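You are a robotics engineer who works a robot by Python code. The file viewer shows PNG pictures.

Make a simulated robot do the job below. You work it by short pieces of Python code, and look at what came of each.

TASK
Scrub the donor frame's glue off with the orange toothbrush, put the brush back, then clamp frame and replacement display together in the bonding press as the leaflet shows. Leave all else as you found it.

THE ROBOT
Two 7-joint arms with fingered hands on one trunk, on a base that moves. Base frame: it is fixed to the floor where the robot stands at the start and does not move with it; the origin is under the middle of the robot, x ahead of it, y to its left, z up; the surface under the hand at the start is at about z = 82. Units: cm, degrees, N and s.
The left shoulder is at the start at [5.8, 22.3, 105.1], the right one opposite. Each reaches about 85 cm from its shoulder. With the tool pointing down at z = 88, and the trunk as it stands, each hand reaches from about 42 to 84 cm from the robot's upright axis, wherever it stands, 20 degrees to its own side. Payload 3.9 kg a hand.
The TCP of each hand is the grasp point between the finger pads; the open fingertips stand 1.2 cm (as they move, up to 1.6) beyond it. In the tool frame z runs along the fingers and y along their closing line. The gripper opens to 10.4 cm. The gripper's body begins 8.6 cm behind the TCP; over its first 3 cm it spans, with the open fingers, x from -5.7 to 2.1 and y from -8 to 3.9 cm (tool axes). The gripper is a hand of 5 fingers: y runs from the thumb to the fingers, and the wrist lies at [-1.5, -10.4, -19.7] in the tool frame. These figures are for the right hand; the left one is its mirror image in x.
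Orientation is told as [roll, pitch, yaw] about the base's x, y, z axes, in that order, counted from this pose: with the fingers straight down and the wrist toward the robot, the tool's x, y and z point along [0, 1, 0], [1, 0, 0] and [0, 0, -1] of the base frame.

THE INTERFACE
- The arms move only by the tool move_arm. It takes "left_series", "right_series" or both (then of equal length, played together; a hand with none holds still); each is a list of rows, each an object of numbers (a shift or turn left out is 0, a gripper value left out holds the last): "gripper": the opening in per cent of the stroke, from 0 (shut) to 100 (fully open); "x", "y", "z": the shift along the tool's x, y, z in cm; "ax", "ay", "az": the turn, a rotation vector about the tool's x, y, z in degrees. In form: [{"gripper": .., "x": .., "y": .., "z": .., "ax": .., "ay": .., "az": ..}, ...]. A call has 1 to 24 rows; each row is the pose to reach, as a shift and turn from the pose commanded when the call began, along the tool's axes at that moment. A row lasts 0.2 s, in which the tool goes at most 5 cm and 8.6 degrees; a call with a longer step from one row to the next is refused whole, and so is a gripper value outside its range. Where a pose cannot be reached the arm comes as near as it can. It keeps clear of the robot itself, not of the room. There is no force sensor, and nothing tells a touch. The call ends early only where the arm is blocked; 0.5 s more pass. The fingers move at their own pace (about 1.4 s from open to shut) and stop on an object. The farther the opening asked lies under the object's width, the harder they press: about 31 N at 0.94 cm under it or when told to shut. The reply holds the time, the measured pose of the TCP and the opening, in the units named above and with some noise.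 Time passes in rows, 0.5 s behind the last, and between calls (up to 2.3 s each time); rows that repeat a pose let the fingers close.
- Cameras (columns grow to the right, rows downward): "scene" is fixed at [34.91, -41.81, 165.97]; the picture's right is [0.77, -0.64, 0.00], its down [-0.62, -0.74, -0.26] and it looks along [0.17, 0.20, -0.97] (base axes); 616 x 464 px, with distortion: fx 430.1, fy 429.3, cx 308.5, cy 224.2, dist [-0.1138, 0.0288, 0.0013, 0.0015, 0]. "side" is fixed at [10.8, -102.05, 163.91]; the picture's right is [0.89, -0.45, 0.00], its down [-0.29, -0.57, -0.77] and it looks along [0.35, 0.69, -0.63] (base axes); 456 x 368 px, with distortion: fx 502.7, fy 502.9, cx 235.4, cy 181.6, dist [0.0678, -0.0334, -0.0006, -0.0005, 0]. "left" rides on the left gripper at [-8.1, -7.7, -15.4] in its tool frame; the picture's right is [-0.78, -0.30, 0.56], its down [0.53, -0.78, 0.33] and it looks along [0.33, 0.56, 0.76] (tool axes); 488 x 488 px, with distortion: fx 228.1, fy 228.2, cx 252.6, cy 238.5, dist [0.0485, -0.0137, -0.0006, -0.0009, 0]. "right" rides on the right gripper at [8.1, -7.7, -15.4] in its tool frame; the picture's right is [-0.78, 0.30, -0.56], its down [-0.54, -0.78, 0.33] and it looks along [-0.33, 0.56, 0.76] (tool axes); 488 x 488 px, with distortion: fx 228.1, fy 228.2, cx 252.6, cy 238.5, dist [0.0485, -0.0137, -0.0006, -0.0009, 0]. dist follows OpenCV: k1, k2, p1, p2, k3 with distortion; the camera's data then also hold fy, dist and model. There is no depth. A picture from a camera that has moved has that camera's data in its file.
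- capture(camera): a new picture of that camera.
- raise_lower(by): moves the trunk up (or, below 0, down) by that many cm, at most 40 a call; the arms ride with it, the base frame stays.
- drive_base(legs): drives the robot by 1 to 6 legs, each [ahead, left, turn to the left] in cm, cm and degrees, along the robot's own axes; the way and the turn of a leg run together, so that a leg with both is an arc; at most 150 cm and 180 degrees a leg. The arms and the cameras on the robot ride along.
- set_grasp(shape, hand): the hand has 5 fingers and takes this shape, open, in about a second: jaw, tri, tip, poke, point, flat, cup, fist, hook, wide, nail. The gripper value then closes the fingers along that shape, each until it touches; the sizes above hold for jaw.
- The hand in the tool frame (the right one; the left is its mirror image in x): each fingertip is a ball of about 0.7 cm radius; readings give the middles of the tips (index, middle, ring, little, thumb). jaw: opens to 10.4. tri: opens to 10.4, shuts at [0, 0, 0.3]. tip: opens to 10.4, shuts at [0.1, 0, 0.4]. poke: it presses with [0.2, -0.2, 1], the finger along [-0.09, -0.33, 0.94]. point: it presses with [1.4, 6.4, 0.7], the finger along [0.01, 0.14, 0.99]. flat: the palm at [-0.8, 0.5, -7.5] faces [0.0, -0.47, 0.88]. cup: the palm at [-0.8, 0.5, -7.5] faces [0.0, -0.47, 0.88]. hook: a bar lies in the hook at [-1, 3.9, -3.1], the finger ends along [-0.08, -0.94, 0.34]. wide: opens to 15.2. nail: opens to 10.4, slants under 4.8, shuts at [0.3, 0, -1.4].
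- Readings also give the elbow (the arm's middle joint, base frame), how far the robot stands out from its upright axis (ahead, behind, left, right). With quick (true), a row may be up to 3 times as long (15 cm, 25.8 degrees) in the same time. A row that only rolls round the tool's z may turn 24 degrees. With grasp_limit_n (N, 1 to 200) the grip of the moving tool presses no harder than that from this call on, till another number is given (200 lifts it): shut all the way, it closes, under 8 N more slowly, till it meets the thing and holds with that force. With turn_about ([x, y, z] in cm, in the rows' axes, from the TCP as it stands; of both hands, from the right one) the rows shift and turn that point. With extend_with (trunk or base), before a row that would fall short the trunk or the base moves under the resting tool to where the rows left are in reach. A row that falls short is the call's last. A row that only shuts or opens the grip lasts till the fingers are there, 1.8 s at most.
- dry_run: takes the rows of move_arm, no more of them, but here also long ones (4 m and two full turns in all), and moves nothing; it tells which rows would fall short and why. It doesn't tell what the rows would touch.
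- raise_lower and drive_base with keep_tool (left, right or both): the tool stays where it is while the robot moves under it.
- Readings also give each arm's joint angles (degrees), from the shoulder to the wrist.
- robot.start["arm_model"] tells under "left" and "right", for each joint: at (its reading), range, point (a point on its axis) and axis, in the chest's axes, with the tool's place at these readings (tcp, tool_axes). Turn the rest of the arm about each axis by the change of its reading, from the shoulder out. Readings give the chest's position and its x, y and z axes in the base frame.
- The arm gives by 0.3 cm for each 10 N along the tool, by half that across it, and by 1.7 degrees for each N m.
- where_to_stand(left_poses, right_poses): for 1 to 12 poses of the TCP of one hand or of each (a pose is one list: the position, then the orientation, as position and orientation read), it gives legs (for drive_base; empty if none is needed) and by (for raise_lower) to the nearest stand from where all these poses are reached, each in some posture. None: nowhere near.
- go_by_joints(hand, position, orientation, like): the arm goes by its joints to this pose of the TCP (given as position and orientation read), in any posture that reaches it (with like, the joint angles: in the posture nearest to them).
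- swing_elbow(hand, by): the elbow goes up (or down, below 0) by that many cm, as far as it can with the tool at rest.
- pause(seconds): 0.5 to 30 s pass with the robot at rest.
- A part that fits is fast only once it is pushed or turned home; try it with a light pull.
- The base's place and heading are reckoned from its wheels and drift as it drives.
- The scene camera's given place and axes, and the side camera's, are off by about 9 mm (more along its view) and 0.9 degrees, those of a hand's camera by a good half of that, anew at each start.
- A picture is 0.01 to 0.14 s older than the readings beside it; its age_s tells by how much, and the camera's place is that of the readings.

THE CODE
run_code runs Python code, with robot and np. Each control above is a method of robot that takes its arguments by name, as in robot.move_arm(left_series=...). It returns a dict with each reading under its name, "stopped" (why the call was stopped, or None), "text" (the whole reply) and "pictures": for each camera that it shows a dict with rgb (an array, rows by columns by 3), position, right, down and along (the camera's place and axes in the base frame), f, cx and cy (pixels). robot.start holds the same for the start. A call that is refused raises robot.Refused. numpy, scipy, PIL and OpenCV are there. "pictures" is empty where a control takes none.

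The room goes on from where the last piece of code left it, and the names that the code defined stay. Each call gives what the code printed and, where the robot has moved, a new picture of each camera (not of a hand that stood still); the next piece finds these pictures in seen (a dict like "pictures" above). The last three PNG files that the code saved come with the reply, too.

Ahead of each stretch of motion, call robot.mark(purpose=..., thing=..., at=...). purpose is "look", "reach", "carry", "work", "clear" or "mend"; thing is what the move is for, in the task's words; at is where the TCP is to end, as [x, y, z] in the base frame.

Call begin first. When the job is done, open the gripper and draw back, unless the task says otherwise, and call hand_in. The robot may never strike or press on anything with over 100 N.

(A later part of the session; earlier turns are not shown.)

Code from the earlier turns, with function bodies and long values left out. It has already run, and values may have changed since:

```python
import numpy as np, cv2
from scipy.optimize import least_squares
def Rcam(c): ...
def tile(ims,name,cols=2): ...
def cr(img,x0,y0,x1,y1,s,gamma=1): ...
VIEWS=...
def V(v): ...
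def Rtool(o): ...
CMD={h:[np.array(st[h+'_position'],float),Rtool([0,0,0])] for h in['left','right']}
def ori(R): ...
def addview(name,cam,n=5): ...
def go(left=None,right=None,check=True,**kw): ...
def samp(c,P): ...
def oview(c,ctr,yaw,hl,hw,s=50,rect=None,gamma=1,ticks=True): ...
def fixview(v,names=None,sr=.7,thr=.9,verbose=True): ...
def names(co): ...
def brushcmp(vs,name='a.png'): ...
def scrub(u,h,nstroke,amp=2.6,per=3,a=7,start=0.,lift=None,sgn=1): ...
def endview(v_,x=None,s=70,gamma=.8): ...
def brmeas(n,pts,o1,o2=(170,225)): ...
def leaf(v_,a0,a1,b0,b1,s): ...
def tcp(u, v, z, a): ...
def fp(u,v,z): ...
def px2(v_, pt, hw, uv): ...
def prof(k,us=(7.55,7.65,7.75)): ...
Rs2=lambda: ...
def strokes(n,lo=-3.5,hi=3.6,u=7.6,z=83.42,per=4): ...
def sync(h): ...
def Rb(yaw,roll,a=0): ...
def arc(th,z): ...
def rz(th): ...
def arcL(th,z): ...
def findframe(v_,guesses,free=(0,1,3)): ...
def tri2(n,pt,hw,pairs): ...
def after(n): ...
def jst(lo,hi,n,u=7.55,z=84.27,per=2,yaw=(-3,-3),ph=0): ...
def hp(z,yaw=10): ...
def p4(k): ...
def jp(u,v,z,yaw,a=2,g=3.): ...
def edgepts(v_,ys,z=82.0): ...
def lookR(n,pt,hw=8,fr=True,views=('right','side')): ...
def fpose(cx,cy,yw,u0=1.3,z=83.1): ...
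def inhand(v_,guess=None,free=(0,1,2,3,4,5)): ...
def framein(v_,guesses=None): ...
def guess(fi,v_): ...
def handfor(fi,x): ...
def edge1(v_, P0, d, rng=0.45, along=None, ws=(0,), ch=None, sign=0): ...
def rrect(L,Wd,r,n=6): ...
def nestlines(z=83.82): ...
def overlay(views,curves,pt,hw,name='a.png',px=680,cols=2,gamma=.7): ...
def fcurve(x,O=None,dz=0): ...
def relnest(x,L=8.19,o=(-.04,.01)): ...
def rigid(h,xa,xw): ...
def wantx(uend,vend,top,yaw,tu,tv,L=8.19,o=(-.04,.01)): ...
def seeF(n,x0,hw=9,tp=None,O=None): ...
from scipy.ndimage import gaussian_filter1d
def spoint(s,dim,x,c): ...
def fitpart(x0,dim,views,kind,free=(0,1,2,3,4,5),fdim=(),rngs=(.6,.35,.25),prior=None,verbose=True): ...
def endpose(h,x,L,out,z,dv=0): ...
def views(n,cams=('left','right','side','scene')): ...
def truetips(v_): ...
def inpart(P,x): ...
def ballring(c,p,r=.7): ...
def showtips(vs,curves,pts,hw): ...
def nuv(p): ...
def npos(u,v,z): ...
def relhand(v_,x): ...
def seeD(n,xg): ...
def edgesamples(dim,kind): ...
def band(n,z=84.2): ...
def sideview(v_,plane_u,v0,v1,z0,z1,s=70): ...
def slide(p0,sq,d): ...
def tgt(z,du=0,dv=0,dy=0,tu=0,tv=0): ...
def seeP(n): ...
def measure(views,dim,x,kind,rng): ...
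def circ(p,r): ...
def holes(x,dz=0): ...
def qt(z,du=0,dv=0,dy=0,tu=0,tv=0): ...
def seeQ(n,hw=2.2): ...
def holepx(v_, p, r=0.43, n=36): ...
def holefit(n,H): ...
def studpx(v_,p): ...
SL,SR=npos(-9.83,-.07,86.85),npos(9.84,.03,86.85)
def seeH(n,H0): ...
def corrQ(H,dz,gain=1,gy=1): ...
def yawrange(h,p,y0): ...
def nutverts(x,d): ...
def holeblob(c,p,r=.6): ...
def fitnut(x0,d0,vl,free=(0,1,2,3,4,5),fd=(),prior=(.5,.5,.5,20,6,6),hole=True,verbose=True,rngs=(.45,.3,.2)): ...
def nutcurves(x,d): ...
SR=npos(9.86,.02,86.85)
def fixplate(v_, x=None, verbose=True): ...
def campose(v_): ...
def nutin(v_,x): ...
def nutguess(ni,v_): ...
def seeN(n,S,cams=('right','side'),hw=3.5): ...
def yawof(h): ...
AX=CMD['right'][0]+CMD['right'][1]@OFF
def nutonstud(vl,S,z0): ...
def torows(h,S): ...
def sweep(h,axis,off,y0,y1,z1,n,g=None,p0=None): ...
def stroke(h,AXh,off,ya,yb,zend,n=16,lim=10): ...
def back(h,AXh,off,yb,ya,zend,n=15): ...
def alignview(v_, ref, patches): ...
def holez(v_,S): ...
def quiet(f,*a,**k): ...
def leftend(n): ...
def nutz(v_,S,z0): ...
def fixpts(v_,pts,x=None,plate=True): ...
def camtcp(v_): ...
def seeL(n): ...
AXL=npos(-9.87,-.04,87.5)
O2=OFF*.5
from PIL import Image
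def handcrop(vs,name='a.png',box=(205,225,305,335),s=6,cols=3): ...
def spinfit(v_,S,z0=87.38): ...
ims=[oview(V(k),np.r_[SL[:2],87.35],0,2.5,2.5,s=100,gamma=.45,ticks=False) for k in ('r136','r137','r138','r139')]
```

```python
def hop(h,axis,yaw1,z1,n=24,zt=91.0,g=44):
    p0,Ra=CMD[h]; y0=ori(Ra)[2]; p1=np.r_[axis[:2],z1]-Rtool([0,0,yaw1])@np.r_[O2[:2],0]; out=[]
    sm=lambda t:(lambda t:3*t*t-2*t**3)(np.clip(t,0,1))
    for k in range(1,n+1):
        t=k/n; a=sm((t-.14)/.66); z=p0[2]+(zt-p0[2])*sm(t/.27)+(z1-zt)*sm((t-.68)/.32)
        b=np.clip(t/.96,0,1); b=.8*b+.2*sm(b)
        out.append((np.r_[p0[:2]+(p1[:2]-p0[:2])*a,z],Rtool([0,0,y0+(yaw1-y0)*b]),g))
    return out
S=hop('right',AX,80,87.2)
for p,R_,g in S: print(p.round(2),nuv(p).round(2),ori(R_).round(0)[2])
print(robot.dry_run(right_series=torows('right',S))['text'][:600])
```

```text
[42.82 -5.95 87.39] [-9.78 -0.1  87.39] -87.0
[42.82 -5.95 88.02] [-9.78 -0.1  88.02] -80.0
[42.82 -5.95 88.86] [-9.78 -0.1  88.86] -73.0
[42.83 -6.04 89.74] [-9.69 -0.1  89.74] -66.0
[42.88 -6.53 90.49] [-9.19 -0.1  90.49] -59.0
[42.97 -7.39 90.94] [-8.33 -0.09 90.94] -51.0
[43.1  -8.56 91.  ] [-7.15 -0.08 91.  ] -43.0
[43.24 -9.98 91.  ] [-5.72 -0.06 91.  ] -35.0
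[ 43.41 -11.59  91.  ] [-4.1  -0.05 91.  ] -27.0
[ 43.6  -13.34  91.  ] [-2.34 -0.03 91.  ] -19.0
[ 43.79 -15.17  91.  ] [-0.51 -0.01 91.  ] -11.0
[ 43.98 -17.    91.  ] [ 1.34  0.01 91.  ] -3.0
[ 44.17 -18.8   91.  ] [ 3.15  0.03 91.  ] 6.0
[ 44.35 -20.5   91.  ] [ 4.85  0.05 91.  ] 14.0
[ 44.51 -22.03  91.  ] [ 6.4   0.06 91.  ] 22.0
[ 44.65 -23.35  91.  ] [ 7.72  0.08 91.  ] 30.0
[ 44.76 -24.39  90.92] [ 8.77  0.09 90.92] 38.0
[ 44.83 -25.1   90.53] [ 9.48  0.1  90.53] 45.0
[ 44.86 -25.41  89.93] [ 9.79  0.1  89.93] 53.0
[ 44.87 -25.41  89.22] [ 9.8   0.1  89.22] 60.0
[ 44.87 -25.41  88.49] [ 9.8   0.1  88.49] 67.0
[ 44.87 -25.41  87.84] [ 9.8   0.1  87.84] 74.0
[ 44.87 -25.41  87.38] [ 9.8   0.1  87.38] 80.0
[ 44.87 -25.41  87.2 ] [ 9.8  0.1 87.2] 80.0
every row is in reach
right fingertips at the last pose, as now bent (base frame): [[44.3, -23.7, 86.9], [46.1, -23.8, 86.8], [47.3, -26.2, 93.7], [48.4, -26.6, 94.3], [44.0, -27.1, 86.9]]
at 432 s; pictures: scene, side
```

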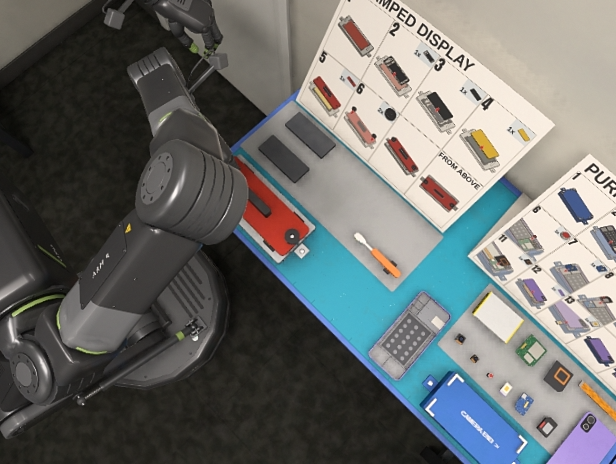

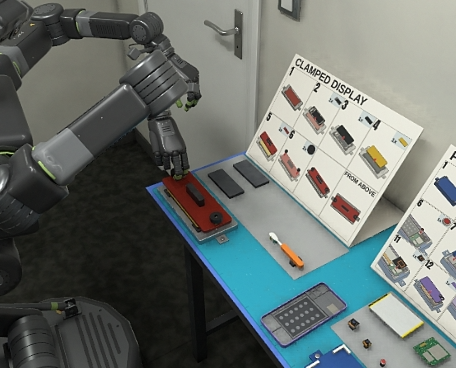

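```python
p0,R0_=CMD['right']
robot.mark(purpose='reach',thing='right nut of the bonding press',at=[44.87,-25.41,87.2])
S=hop('right',AX,80,87.2)
quiet(go,right=[(p0,R0_,44)])
go(right=S)
views(140,('right','side','scene'))
print(spinfit('r140',SR)); print(nutz('r140',SR,87.35))
Image.fromarray(cr(VIEWS['r140']['c']['rgb'],130,130,370,370,4,.7)).save('a.png')
overlay(['scene140','side140'],[],npos(0,0,85.4),14,name='b.png',px=600)
```

```text
t 438.5 stopped None base [0.36, -0.23, 0.1] chest [1.74, -0.06, 105.92]
right [44.75, -25.48, 87.21] [0.2, -0.2, 79.9] cmd [ 44.87 -25.41  87.2 ] [ 0.  0. 80.] w 4.54 q [ 121.   68. -114.  106.  126.  -59.  -54.]
   tips [[0.81, 3.01, 0.39], [-0.96, 2.97, 0.33], [-2.49, -0.72, -5.62], [-3.6, -0.75, -6.22], [0.06, -3.09, 0.3]]
r140 2 rms 0.10 [-0.33  0.03 -0.21 -0.01  0.07 -0.  ] ['tabC', 'L5']
(array([ 44.74, -25.35,  87.38,  -4.42,   0.  ,   0.  ]), np.float64(31.6), np.float64(0.04))
(np.float64(0.4320127961714917), np.float64(6.12812600991487), np.float64(0.38539943374921287))
at 438 s; pictures: scene, right, side, a.png, b.png
```

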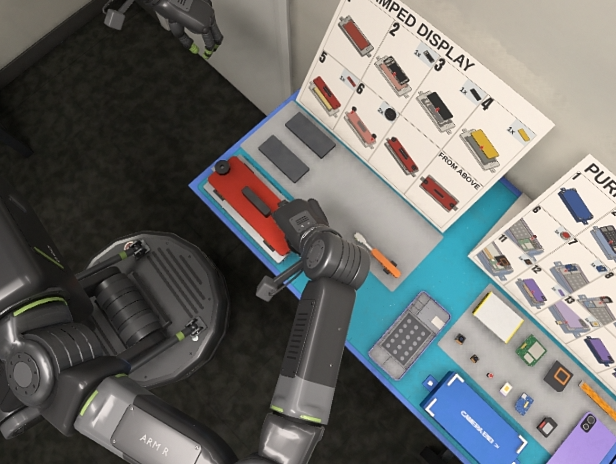

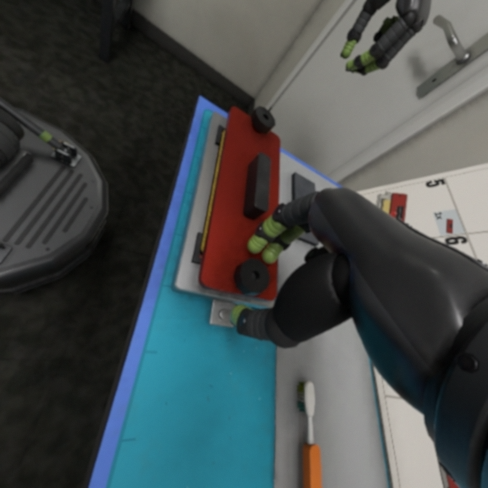

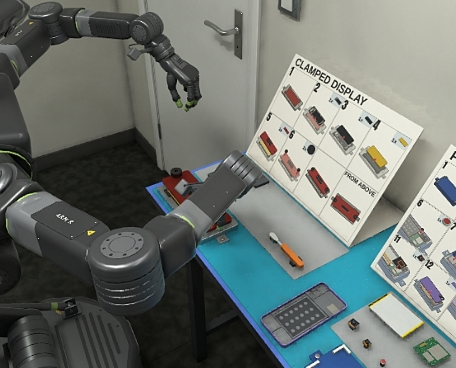

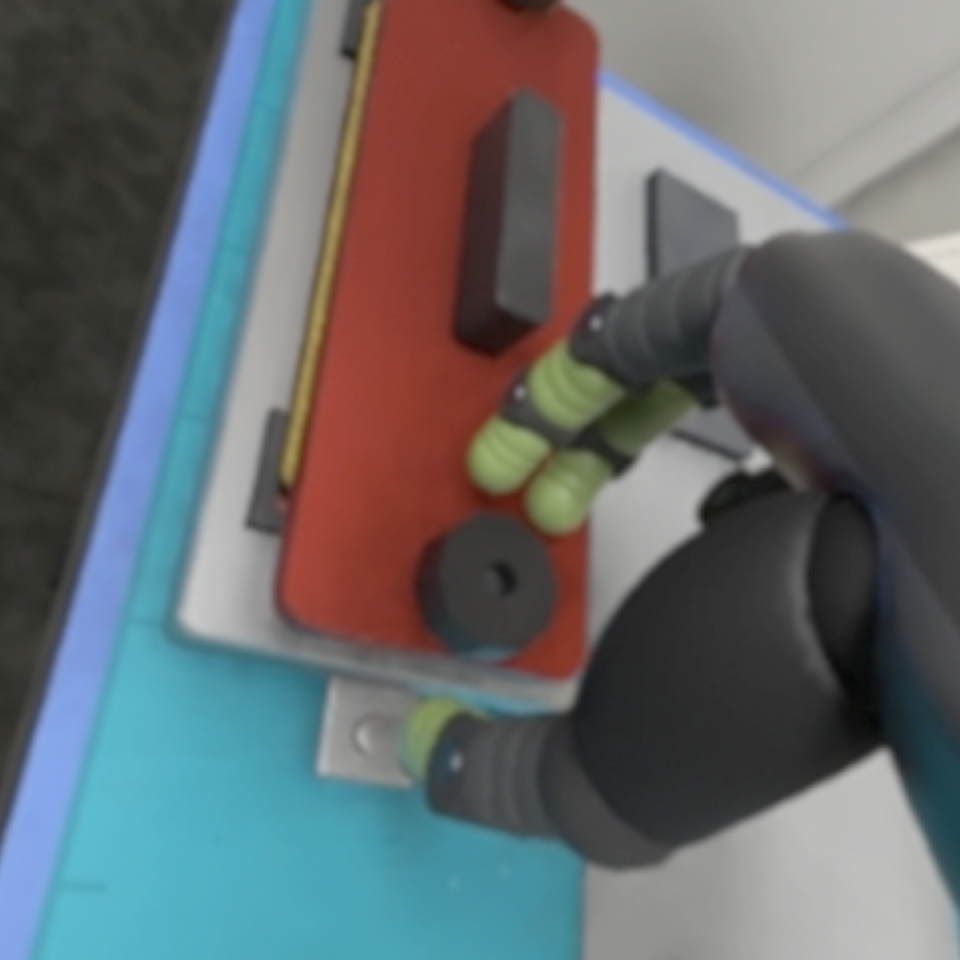

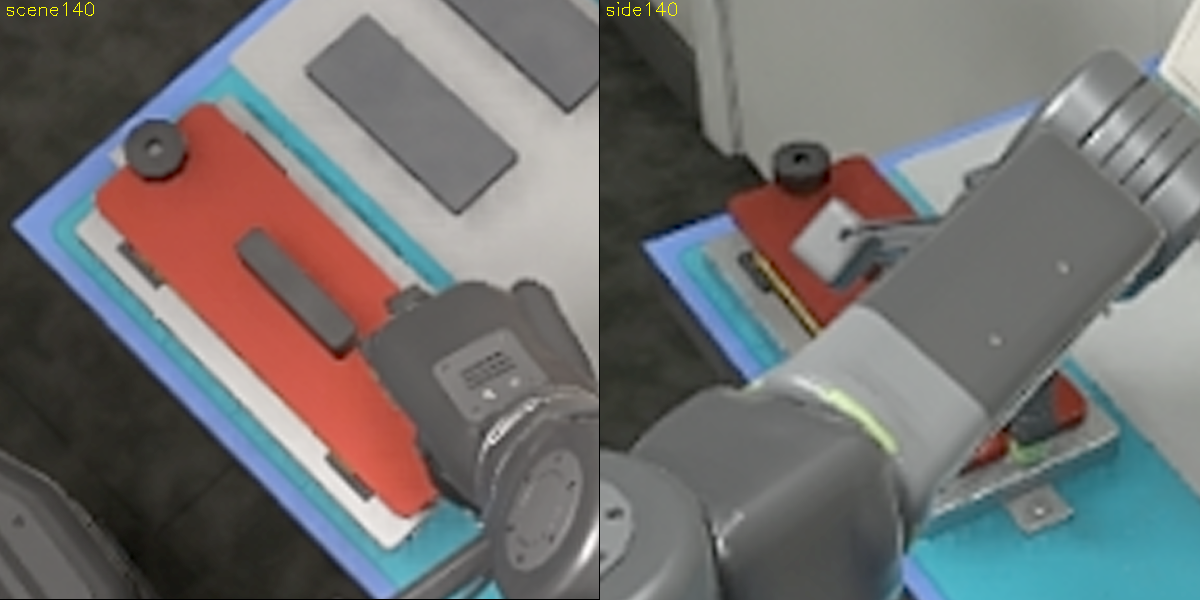

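```python
robot.mark(purpose='work',thing='right nut of the bonding press',at=[44.85,-25.5,87.12])
p0,R0_=CMD['right']
go(right=[(p0,R0_,5)],grasp_limit_n=16); addview('r141','right',6)
go(right=sweep('right',AX,O2,80,26,87.12,6,g=5)); addview('r142','right',6); fixview('r142')
print(spinfit('r141',SR,87.33),spinfit('r142',SR,87.33)); handcrop(['r141','r142'],cols=2)
ims=[oview(V(k),np.r_[SR[:2],87.33],0,2.5,2.5,s=100,gamma=.45,ticks=False) for k in ('r140','r141','r142')]; tile(ims,'b.png',3)
```

```text
t 439.8 stopped None base [0.37, -0.23, 0.1] chest [1.73, -0.03, 105.92]
right [44.82, -25.39, 87.24] [0.2, -0.1, 79.6] cmd [ 44.87 -25.41  87.2 ] [ 0.  0. 80.] w 2.07 q [ 121.   68. -114.  106.  126.  -59.  -53.]
   tips [[0.88, 1.78, 0.39], [-0.9, 1.74, 0.39], [-2.45, -0.75, -6.01], [-3.57, -0.86, -6.64], [0.03, -1.76, 0.27]]
t 441.7 stopped None base [0.37, -0.23, 0.1] chest [1.84, -0.05, 105.89]
right [44.81, -25.4, 87.22] [0.0, -0.2, 26.2] cmd [ 44.91 -25.51  87.12] [ 0.  0. 26.] w 1.95 q [ 131.   74. -122.  127.   77.  -51.   32.]
   tips [[0.97, 1.68, 0.5], [-0.82, 1.61, 0.37], [-2.58, -0.44, -6.61], [-3.69, -0.47, -7.13], [-0.28, -1.86, 0.26]]
r142 8 rms 0.16 [ 0.01 -0.01 -0.11 -0.02 -0.01 -0.02] ['trayNR', 'L6', 'L2x', 'LF', 'Lp2', 'Lp3', 'Lp6', 'LE']
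(array([ 44.79, -25.49,  87.33,   9.  ,   0.  ,   0.  ]), np.float64(9.0), np.float64(0.0)) (array([ 44.81, -25.46,  87.33,   8.27,   0.  ,   0.  ]), np.float64(8.3), np.float64(0.38))
at 442 s; pictures: scene, right, side, a.png, b.png
```

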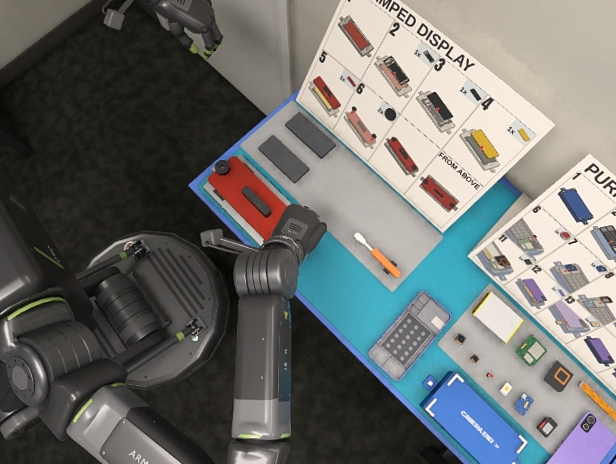

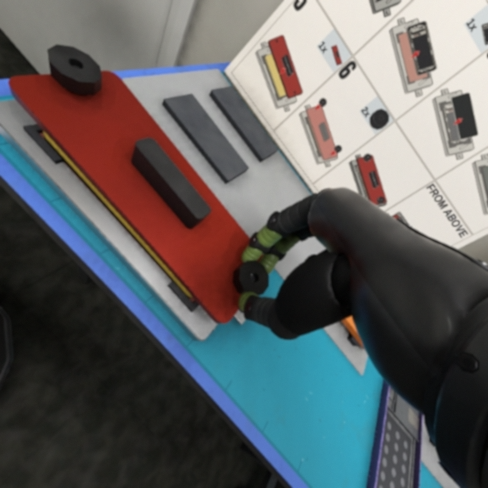

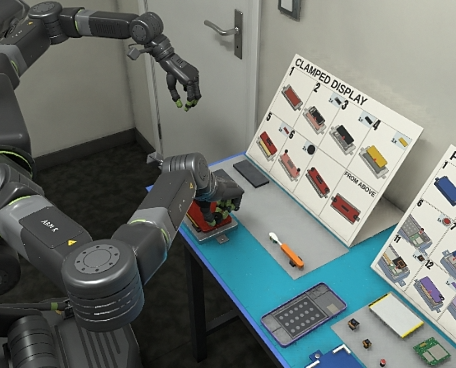

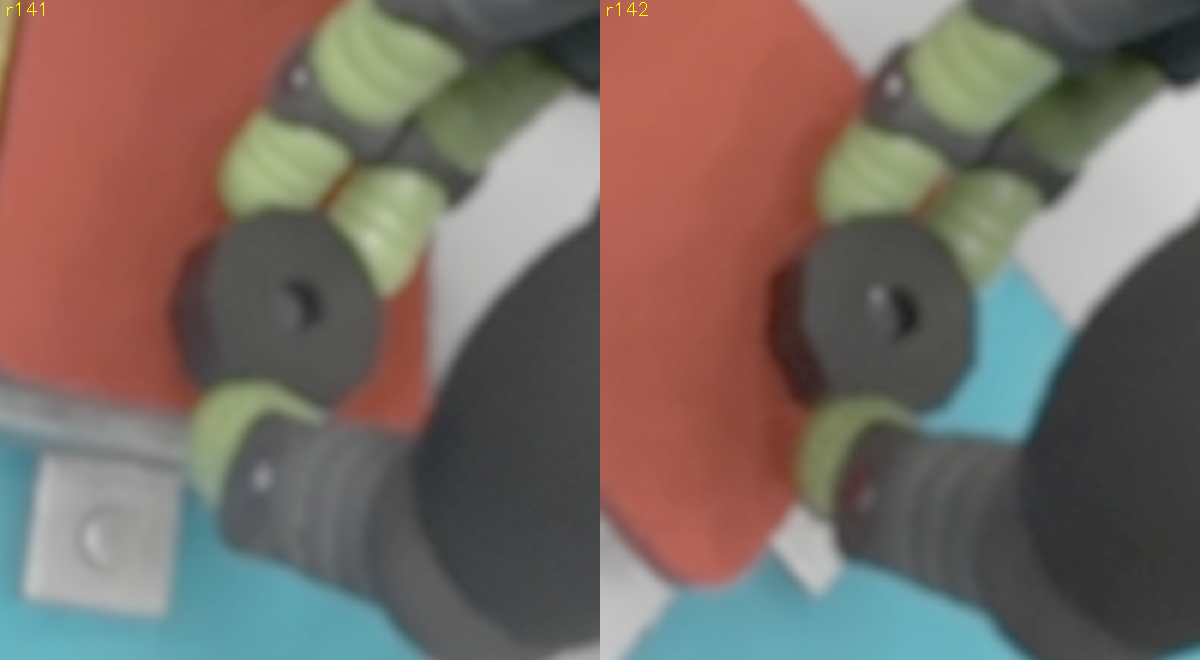

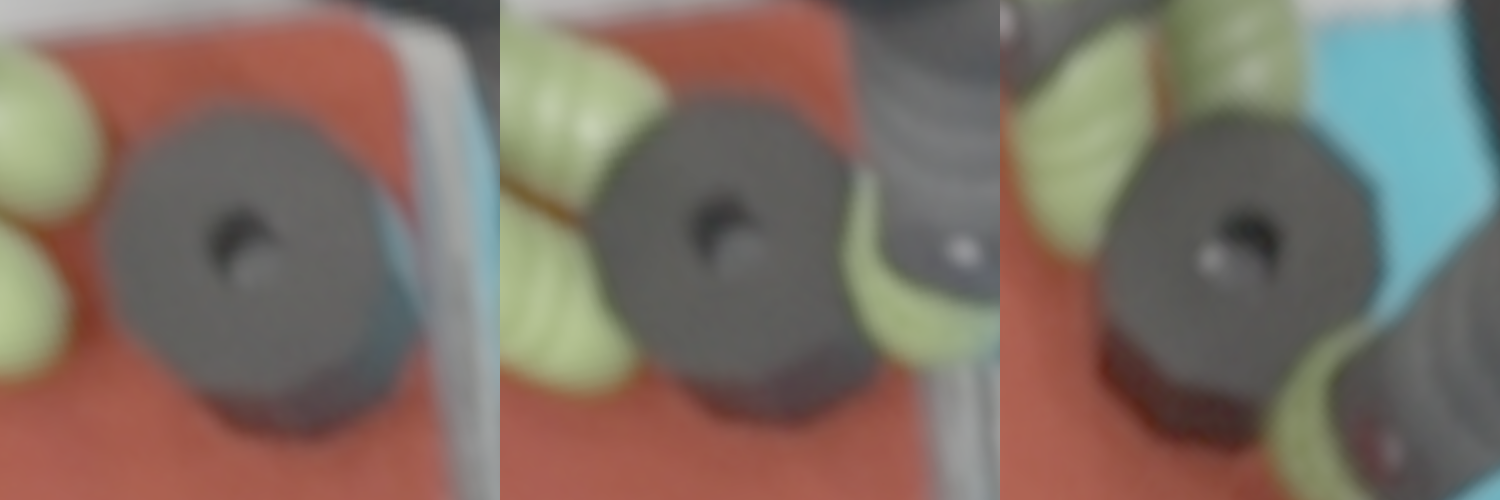

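```python
def spin10(v_,S,z=87.33,draw=None):
    c=V(v_); th=np.radians(np.arange(0,360,2.)); rr=np.arange(.9,1.95,.01); ctr=np.r_[S[:2],z]
    for it in range(3):
        P=ctr+np.stack([np.cos(th)[:,None]*rr,np.sin(th)[:,None]*rr,0*th[:,None]*rr],-1)
        im=np.sqrt(np.clip(samp(c,P)[0],1,255))*16
        g=np.linalg.norm(gaussian_filter1d(gaussian_filter1d(im,1,axis=0,mode='wrap'),4,axis=1,order=1),axis=2); g[:,:20]=0; g[:,-20:]=0
        m=g.argmax(1); w=g.max(1); r=rr[m]
        f=lambda x:(r-(x[0]+x[1]*np.cos(th)+x[2]*np.sin(th)))*np.minimum(w,.8)
        o=least_squares(f,[1.42,0,0],loss='cauchy',f_scale=.03); ctr[:2]+=o.x[1:]
    res=r-(o.x[0]+o.x[1]*np.cos(th)+o.x[2]*np.sin(th)); ok=(np.abs(res)<.13)&(w>.15)
    # take out the slow part, keep the 10th harmonic
    W=ok*np.minimum(w,.8); lo=gaussian_filter1d(res*W,9,mode='wrap')/(gaussian_filter1d(W,9,mode='wrap')+1e-6)
    h=((res-lo)*W*np.exp(10j*th)).sum()/W.sum()*2
    return round(np.degrees(np.angle(h))/10%36,1),round(abs(h),3),int(ok.sum()),ctr.round(2),round(o.x[0],2)
for k in ('r134','r135','r136','r137','r138','r139'): print(k,spin10(k,SL,87.36))
go(right=sweep('right',AX,O2,26,8,87.1,3,g=5)); addview('r143','right',8); fixview('r143')
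for k in ('r140','r141','r142','r143'): print(k,spin10(k,SR))
ims=[oview(V(k),np.r_[SR[:2],87.33],0,2.5,2.5,s=120,gamma=.45,ticks=False) for k in ('r142','r143')]; tile(ims,'b.png',2)
```

```text
r134 (np.float64(11.6), np.float64(0.02), 158, array([42.9 , -5.85, 87.36]), np.float64(1.47))
r135 (np.float64(11.3), np.float64(0.023), 152, array([42.92, -5.47, 87.36]), np.float64(1.47))
r136 (np.float64(31.5), np.float64(0.02), 155, array([42.84, -5.94, 87.36]), np.float64(1.43))
r137 (np.float64(24.5), np.float64(0.012), 140, array([42.96, -5.79, 87.36]), np.float64(1.44))
r138 (np.float64(35.7), np.float64(0.017), 148, array([42.95, -5.86, 87.36]), np.float64(1.4))
r139 (np.float64(35.1), np.float64(0.015), 139, array([42.92, -6.06, 87.36]), np.float64(1.27))
t 442.7 stopped None base [0.36, -0.24, 0.0] chest [1.74, -0.17, 105.89]
right [44.87, -25.7, 87.11] [0.0, -0.1, 8.2] cmd [ 44.91 -25.54  87.1 ] [0. 0. 8.] w 1.81 q [ 129.   71. -120.  131.   64.  -60.   59.]
   tips [[0.99, 1.6, 0.44], [-0.85, 1.44, 0.35], [-2.58, -0.44, -6.61], [-3.69, -0.47, -7.13], [-0.24, -1.94, 0.33]]
r143 9 rms 0.19 [-0.01  0.02  0.03 -0.01 -0.03 -0.05] ['L2x', 'LF', 'LE', 'Lp1', 'Lp2', 'Lp3', 'Lp5', 'pp3', 'Lp4']
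r140 (np.float64(10.9), np.float64(0.031), 138, array([ 44.79, -25.4 ,  87.33]), np.float64(1.46))
r141 (np.float64(14.6), np.float64(0.022), 148, array([ 44.92, -25.26,  87.33]), np.float64(1.43))
r142 (np.float64(5.7), np.float64(0.016), 167, array([ 44.78, -25.41,  87.33]), np.float64(1.44))
r143 (np.float64(33.6), np.float64(0.027), 163, array([ 44.77, -25.38,  87.33]), np.float64(1.43))
at 443 s; pictures: scene, right, side, b.png
```

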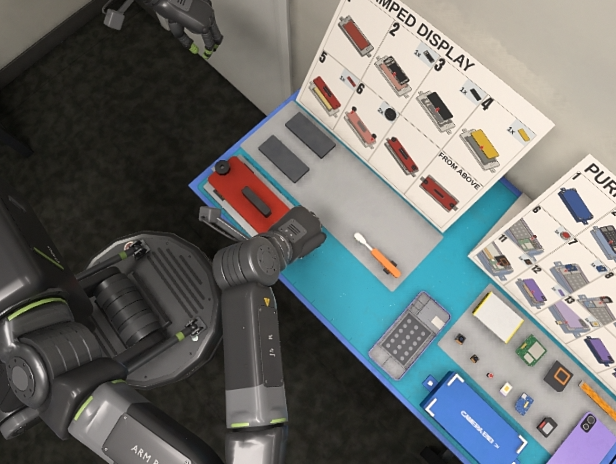

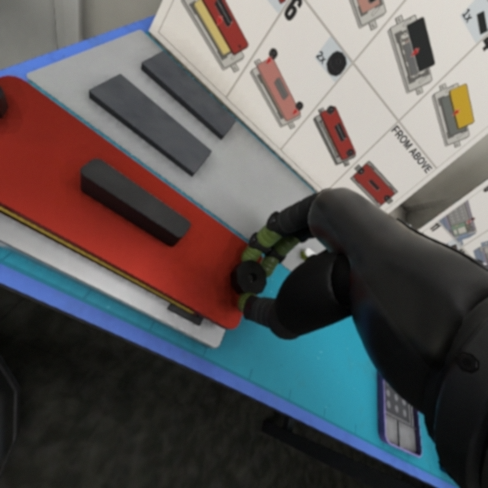

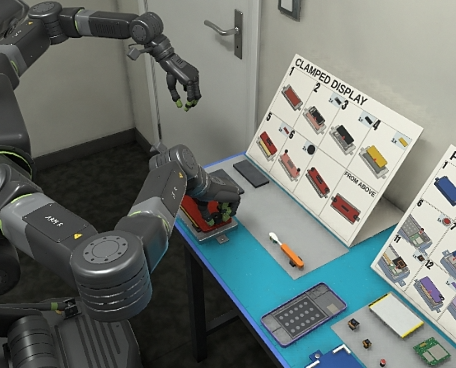

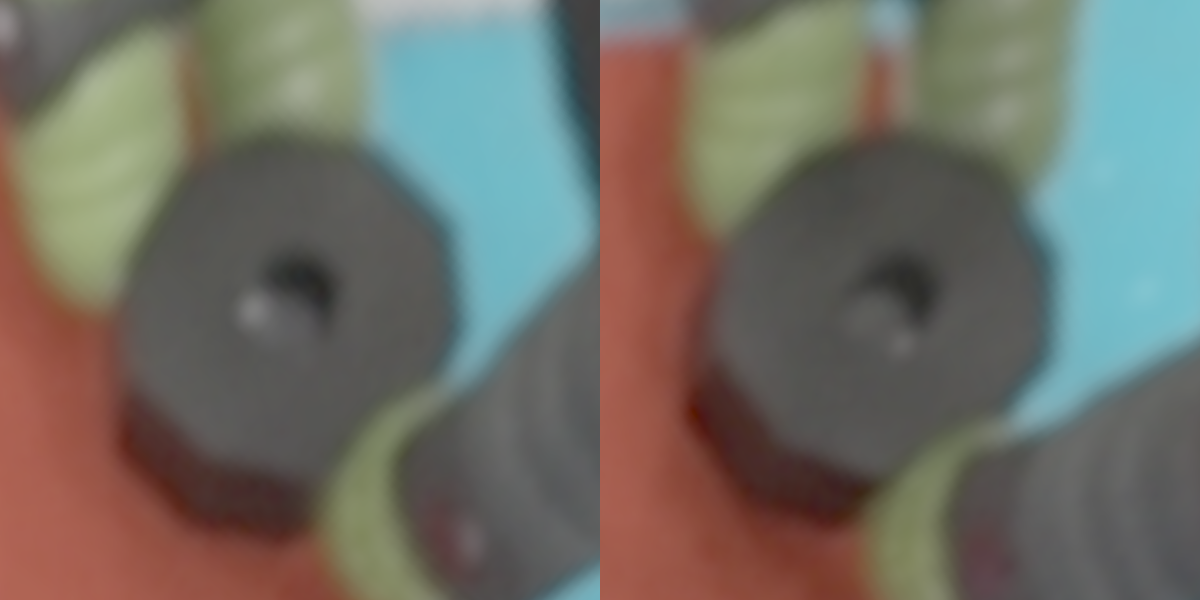

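```python
go(right=sweep('right',AX,O2,8,-14,87.1,3,g=5)); addview('r144','right',8); fixview('r144')
for k in ('r143','r144'): print(k,spin10(k,SR))
ims=[oview(V(k),np.r_[SR[:2],87.33],0,2.5,2.5,s=120,gamma=.45,ticks=False) for k in ('r143','r144')]; tile(ims,'b.png',2)
```

```text
t 443.9 stopped None base [0.36, -0.23, 0.1] chest [1.76, -0.16, 105.89]
right [44.79, -25.61, 87.18] [0.0, -0.3, -13.5] cmd [ 44.88 -25.58  87.1 ] [  0.   0. -14.] w 1.82 q [ 127.   64. -118.  133.   59.  -76.   88.]
   tips [[0.89, 1.71, 0.44], [-0.85, 1.44, 0.35], [-2.58, -0.44, -6.61], [-3.69, -0.47, -7.13], [-0.37, -1.94, 0.17]]
r144 4 rms 0.10 [-0.15 -0.07  0.03 -0.03  0.05  0.08] ['LF', 'LE', 'Lp1', 'Lp2']
r143 (np.float64(33.6), np.float64(0.027), 163, array([ 44.77, -25.38,  87.33]), np.float64(1.43))
r144 (np.float64(18.0), np.float64(0.024), 156, array([ 44.66, -25.35,  87.33]), np.float64(1.43))
at 444 s; pictures: scene, right, side, b.png
```

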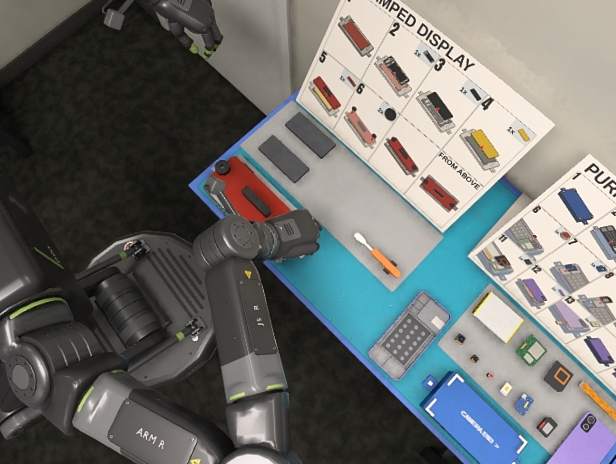

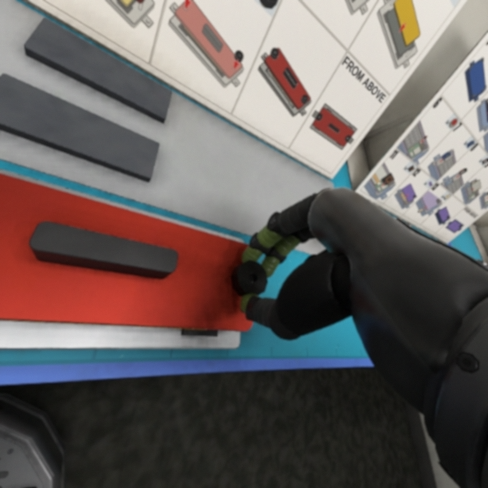

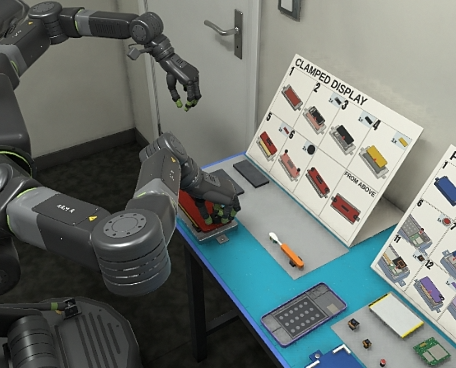

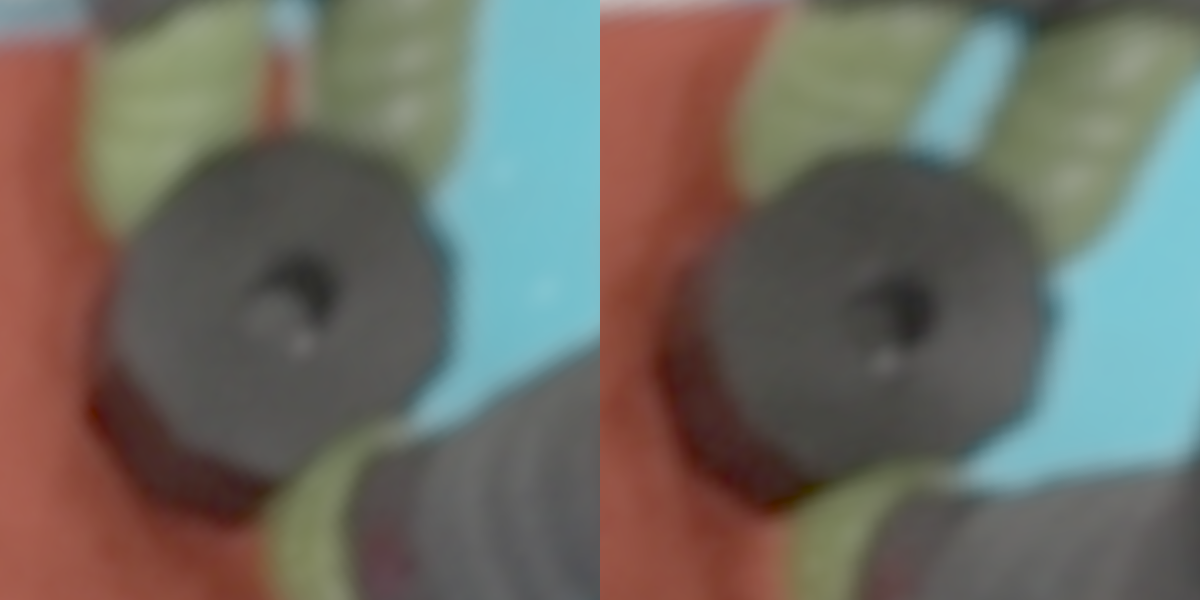

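```python
go(right=sweep('right',AX,O2,-14,-41,87.09,4,g=5)); addview('r145','right',8); fixview('r145')
for k in ('r144','r145'): print(k,spin10(k,SR))
ims=[oview(V(k),np.r_[SR[:2],87.33],0,2.5,2.5,s=120,gamma=.45,ticks=False) for k in ('r144','r145')]; tile(ims,'b.png',2)
```

```text
t 445.0 stopped None base [0.36, -0.23, 0.1] chest [1.82, 0.0, 105.67]
right [44.59, -25.78, 87.19] [0.0, -0.3, -40.9] cmd [ 44.84 -25.61  87.09] [  0.   0. -41.] w 1.8 q [ 127.   53. -118.  131.   66.  -92.  117.]
   tips [[0.78, 1.61, 0.35], [-0.91, 1.23, 0.34], [-2.58, -0.44, -6.61], [-3.69, -0.47, -7.13], [-0.42, -1.91, 0.15]]
r145 1 rms 0.06 [-0.18 -0.04 -0.03 -0.03  0.07  0.05] ['Lp1']
r144 (np.float64(18.0), np.float64(0.024), 156, array([ 44.66, -25.35,  87.33]), np.float64(1.43))
r145 (np.float64(18.8), np.float64(0.017), 147, array([ 44.7 , -25.36,  87.33]), np.float64(1.43))
at 445 s; pictures: scene, right, side, b.png
```

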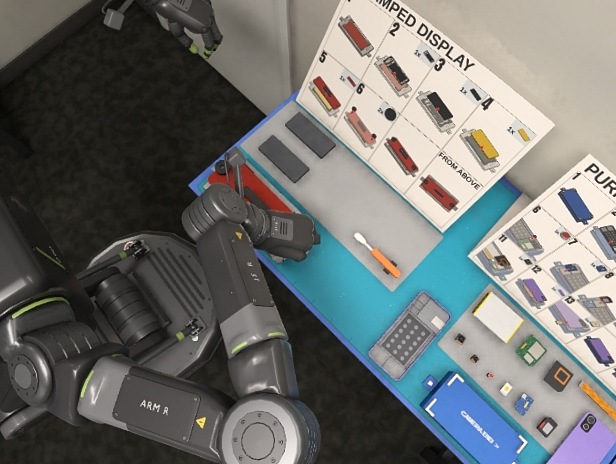

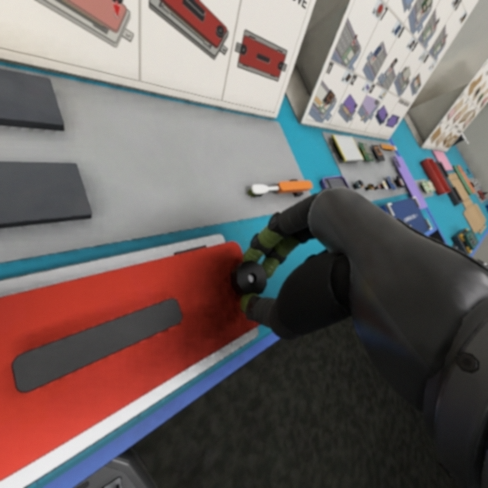

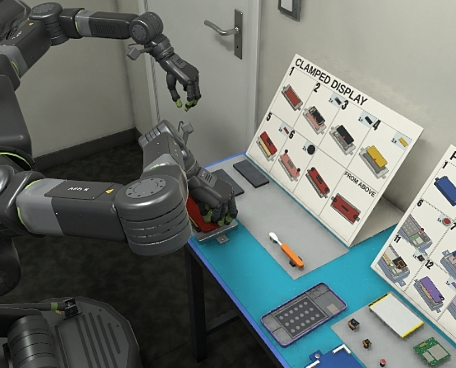

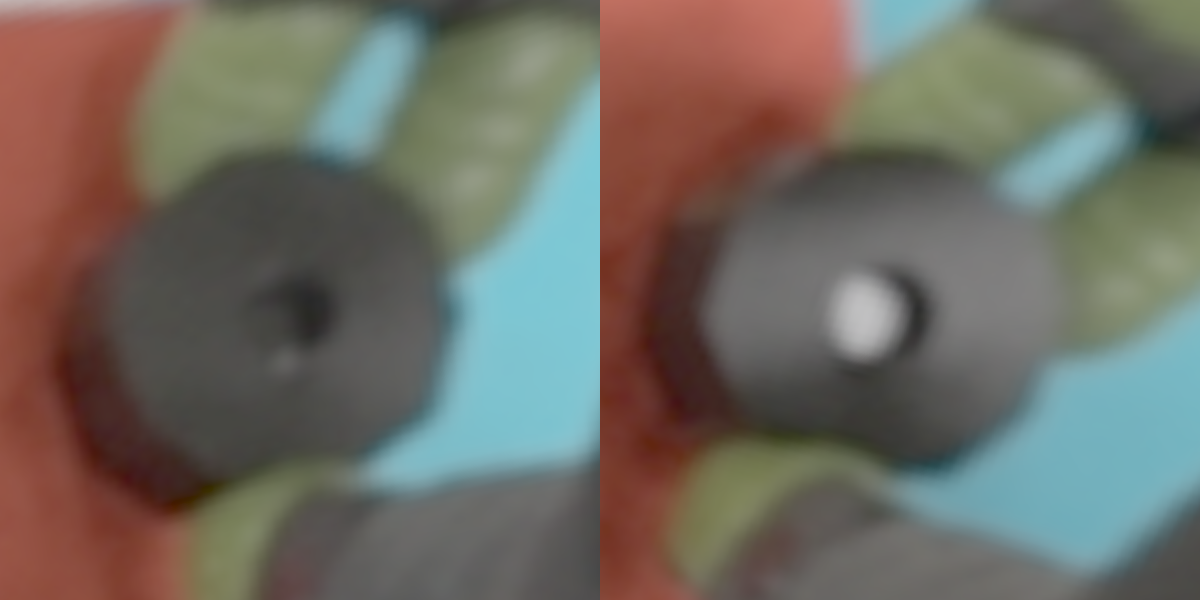

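```python
go(right=sweep('right',AX,O2,-41,-65,87.09,4,g=5),grasp_limit_n=24); addview('r146','right',8); fixview('r146')
for k in ('r145','r146'): print(k,spin10(k,SR))
ims=[oview(V(k),np.r_[SR[:2],87.33],0,2.5,2.5,s=120,gamma=.45,ticks=False) for k in ('r145','r146')]; tile(ims,'b.png',2)
```

```text
t 446.2 stopped None base [0.35, -0.24, 0.0] chest [1.59, -0.0, 105.85]
right [44.3, -25.75, 87.13] [-0.5, -0.5, -64.8] cmd [ 44.8  -25.62  87.09] [  0.   0. -65.] w 1.5 q [ 124.   45. -116.  123.   76. -103.  139.]
   tips [[0.68, 1.66, 0.36], [-1.02, 0.92, 0.21], [-2.58, -0.44, -6.61], [-3.69, -0.47, -7.13], [-0.49, -1.59, 0.22]]
r146 2 rms 0.10 [-0.06 -0.21 -0.04 -0.09  0.03  0.01] ['trayNR', 'pp2']
r145 (np.float64(18.8), np.float64(0.017), 147, array([ 44.7 , -25.36,  87.33]), np.float64(1.43))
r146 (np.float64(12.9), np.float64(0.024), 147, array([ 44.73, -25.35,  87.33]), np.float64(1.41))
at 446 s; pictures: scene, right, side, b.png
```

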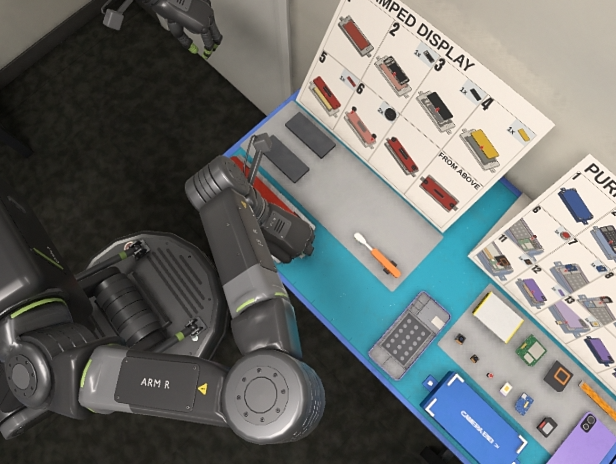

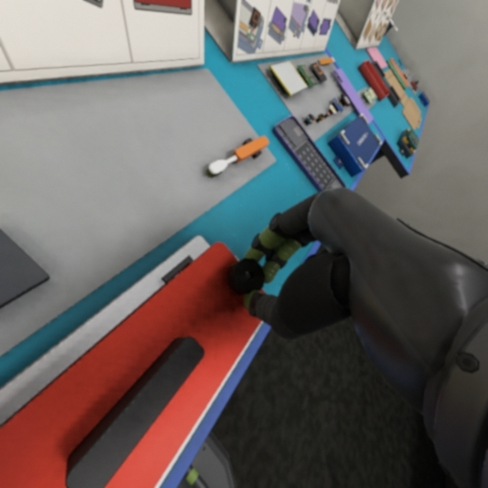

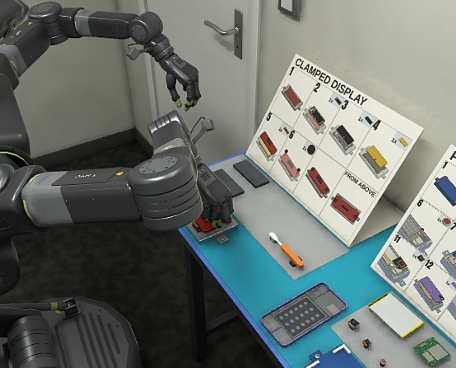

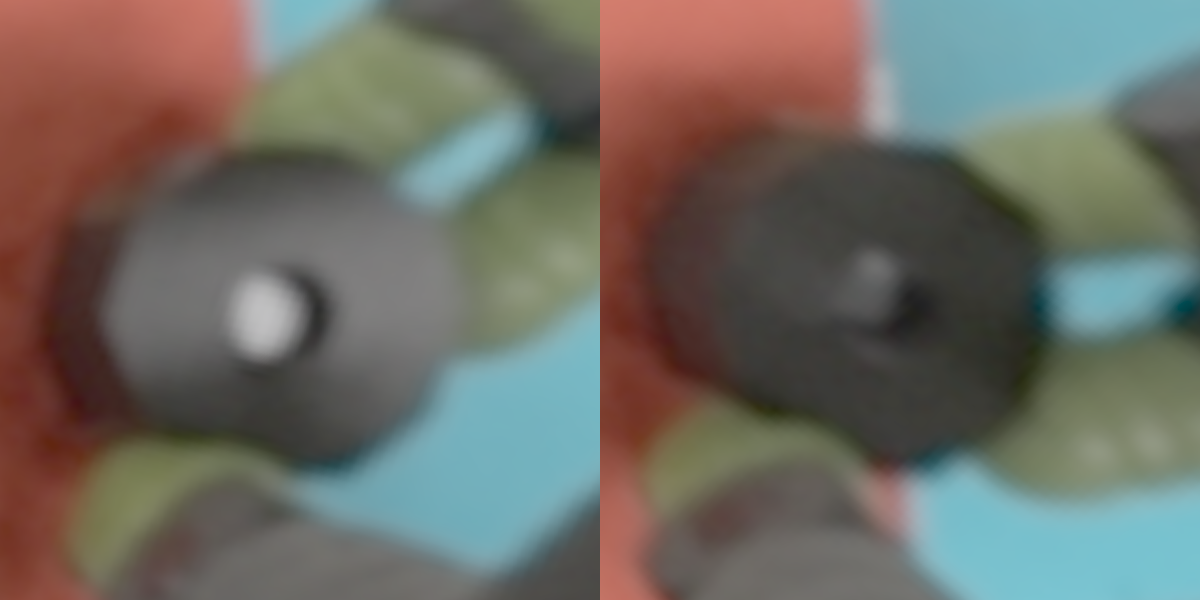

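```python
p0,R0_=CMD['right']
robot.mark(purpose='reach',thing='left nut of the bonding press',at=[42.95,-5.8,87.12])
S=hop('right',AXL,70,87.12,n=22)
quiet(go,right=[(p0,R0_,44)])
go(right=S)
views(147,('right','side','scene'))
print(spin10('r147',SL,87.33))
Image.fromarray(cr(VIEWS['r147']['c']['rgb'],130,230,350,488,4,.7)).save('a.png')
overlay(['scene147','side147'],[],npos(0,0,85.4),14,name='b.png',px=600)
```

```text
t 452.8 stopped None base [0.37, -0.23, 0.1] chest [1.86, -0.02, 105.83]
right [42.87, -5.7, 87.03] [0.0, 0.3, 69.9] cmd [42.96 -5.77 87.12] [ 0.  0. 70.] w 4.48 q [ 116.   44. -106.  119.   96.  -44.    3.]
   tips [[0.72, 2.96, 0.45], [-0.92, 2.96, 0.4], [-2.5, -0.68, -5.49], [-3.62, -0.81, -6.24], [-0.02, -2.99, 0.29]]
r147 2 rms 0.54 [-0.08  0.16 -0.2   0.06 -0.   -0.14] ['tabC', 'brNL']
(np.float64(29.6), np.float64(0.02), 153, array([42.84, -5.97, 87.33]), np.float64(1.44))
at 453 s; pictures: scene, right, side, a.png, b.png
```

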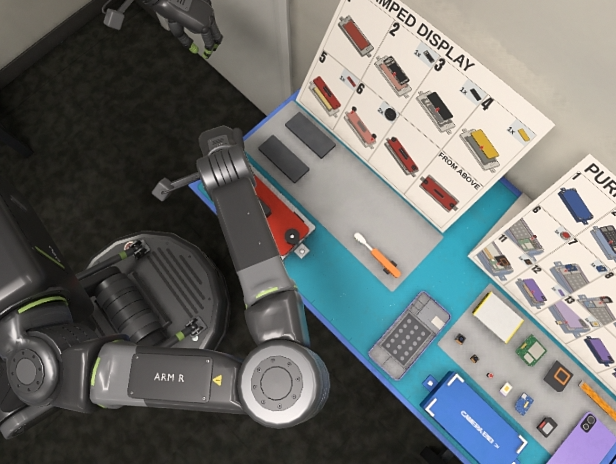

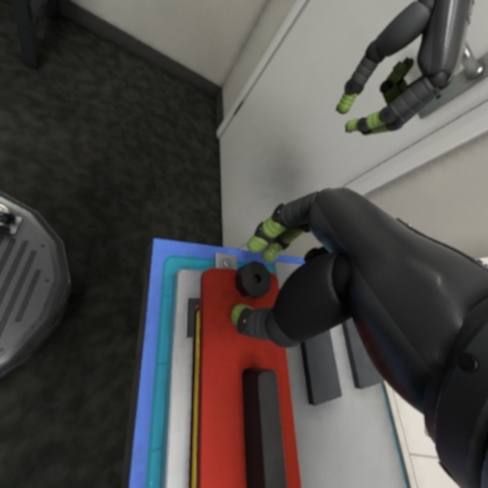

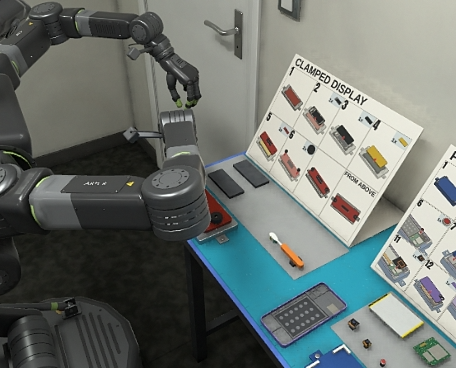

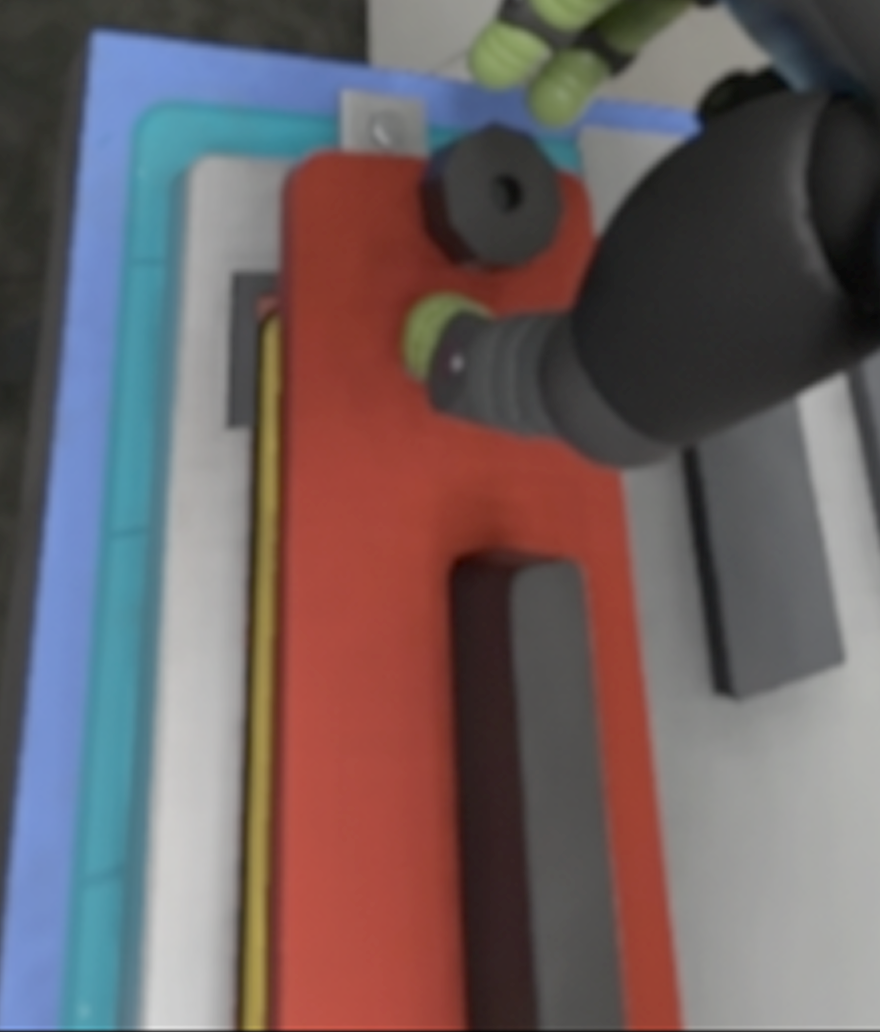

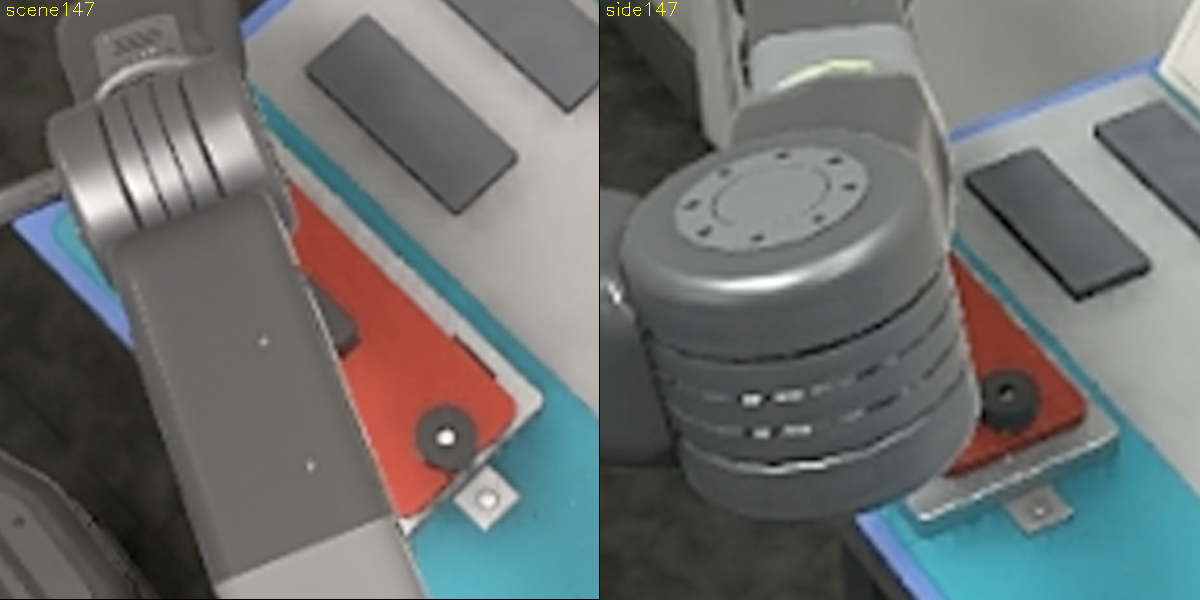

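```python
robot.mark(purpose='work',thing='left nut of the bonding press',at=[42.98,-5.83,87.1])
p0,R0_=CMD['right']
go(right=[(p0,R0_,5)]+sweep('right',AXL,O2,70,36,87.1,5,g=5),grasp_limit_n=22); addview('r148','right',8); fixview('r148')
for k in ('r147','r148'): print(k,spin10(k,SL))
ims=[oview(V(k),np.r_[SL[:2],87.33],0,2.5,2.5,s=120,gamma=.45,ticks=False) for k in ('r147','r148')]; tile(ims,'b.png',2)
```

```text
t 455.1 stopped None base [0.37, -0.24, 0.0] chest [2.02, 0.05, 105.76]
right [43.01, -5.89, 87.04] [0.3, 0.1, 36.4] cmd [42.99 -5.83 87.1 ] [ 0.  0. 36.] w 1.77 q [ 119.   41. -108.  128.   66.  -55.   62.]
   tips [[1.06, 1.51, 0.34], [-0.88, 1.46, 0.29], [-2.44, -0.51, -6.5], [-3.71, -0.64, -7.01], [-0.56, -1.76, 0.24]]
r148 3 rms 0.08 [-0.06  0.05 -0.11 -0.03  0.03  0.06] ['tabC', 'L6', 'L5']
r147 (np.float64(29.6), np.float64(0.02), 153, array([42.84, -5.97, 87.33]), np.float64(1.44))
r148 (np.float64(31.3), np.float64(0.018), 158, array([42.87, -5.85, 87.33]), np.float64(1.43))
at 455 s; pictures: scene, right, side, b.png
```

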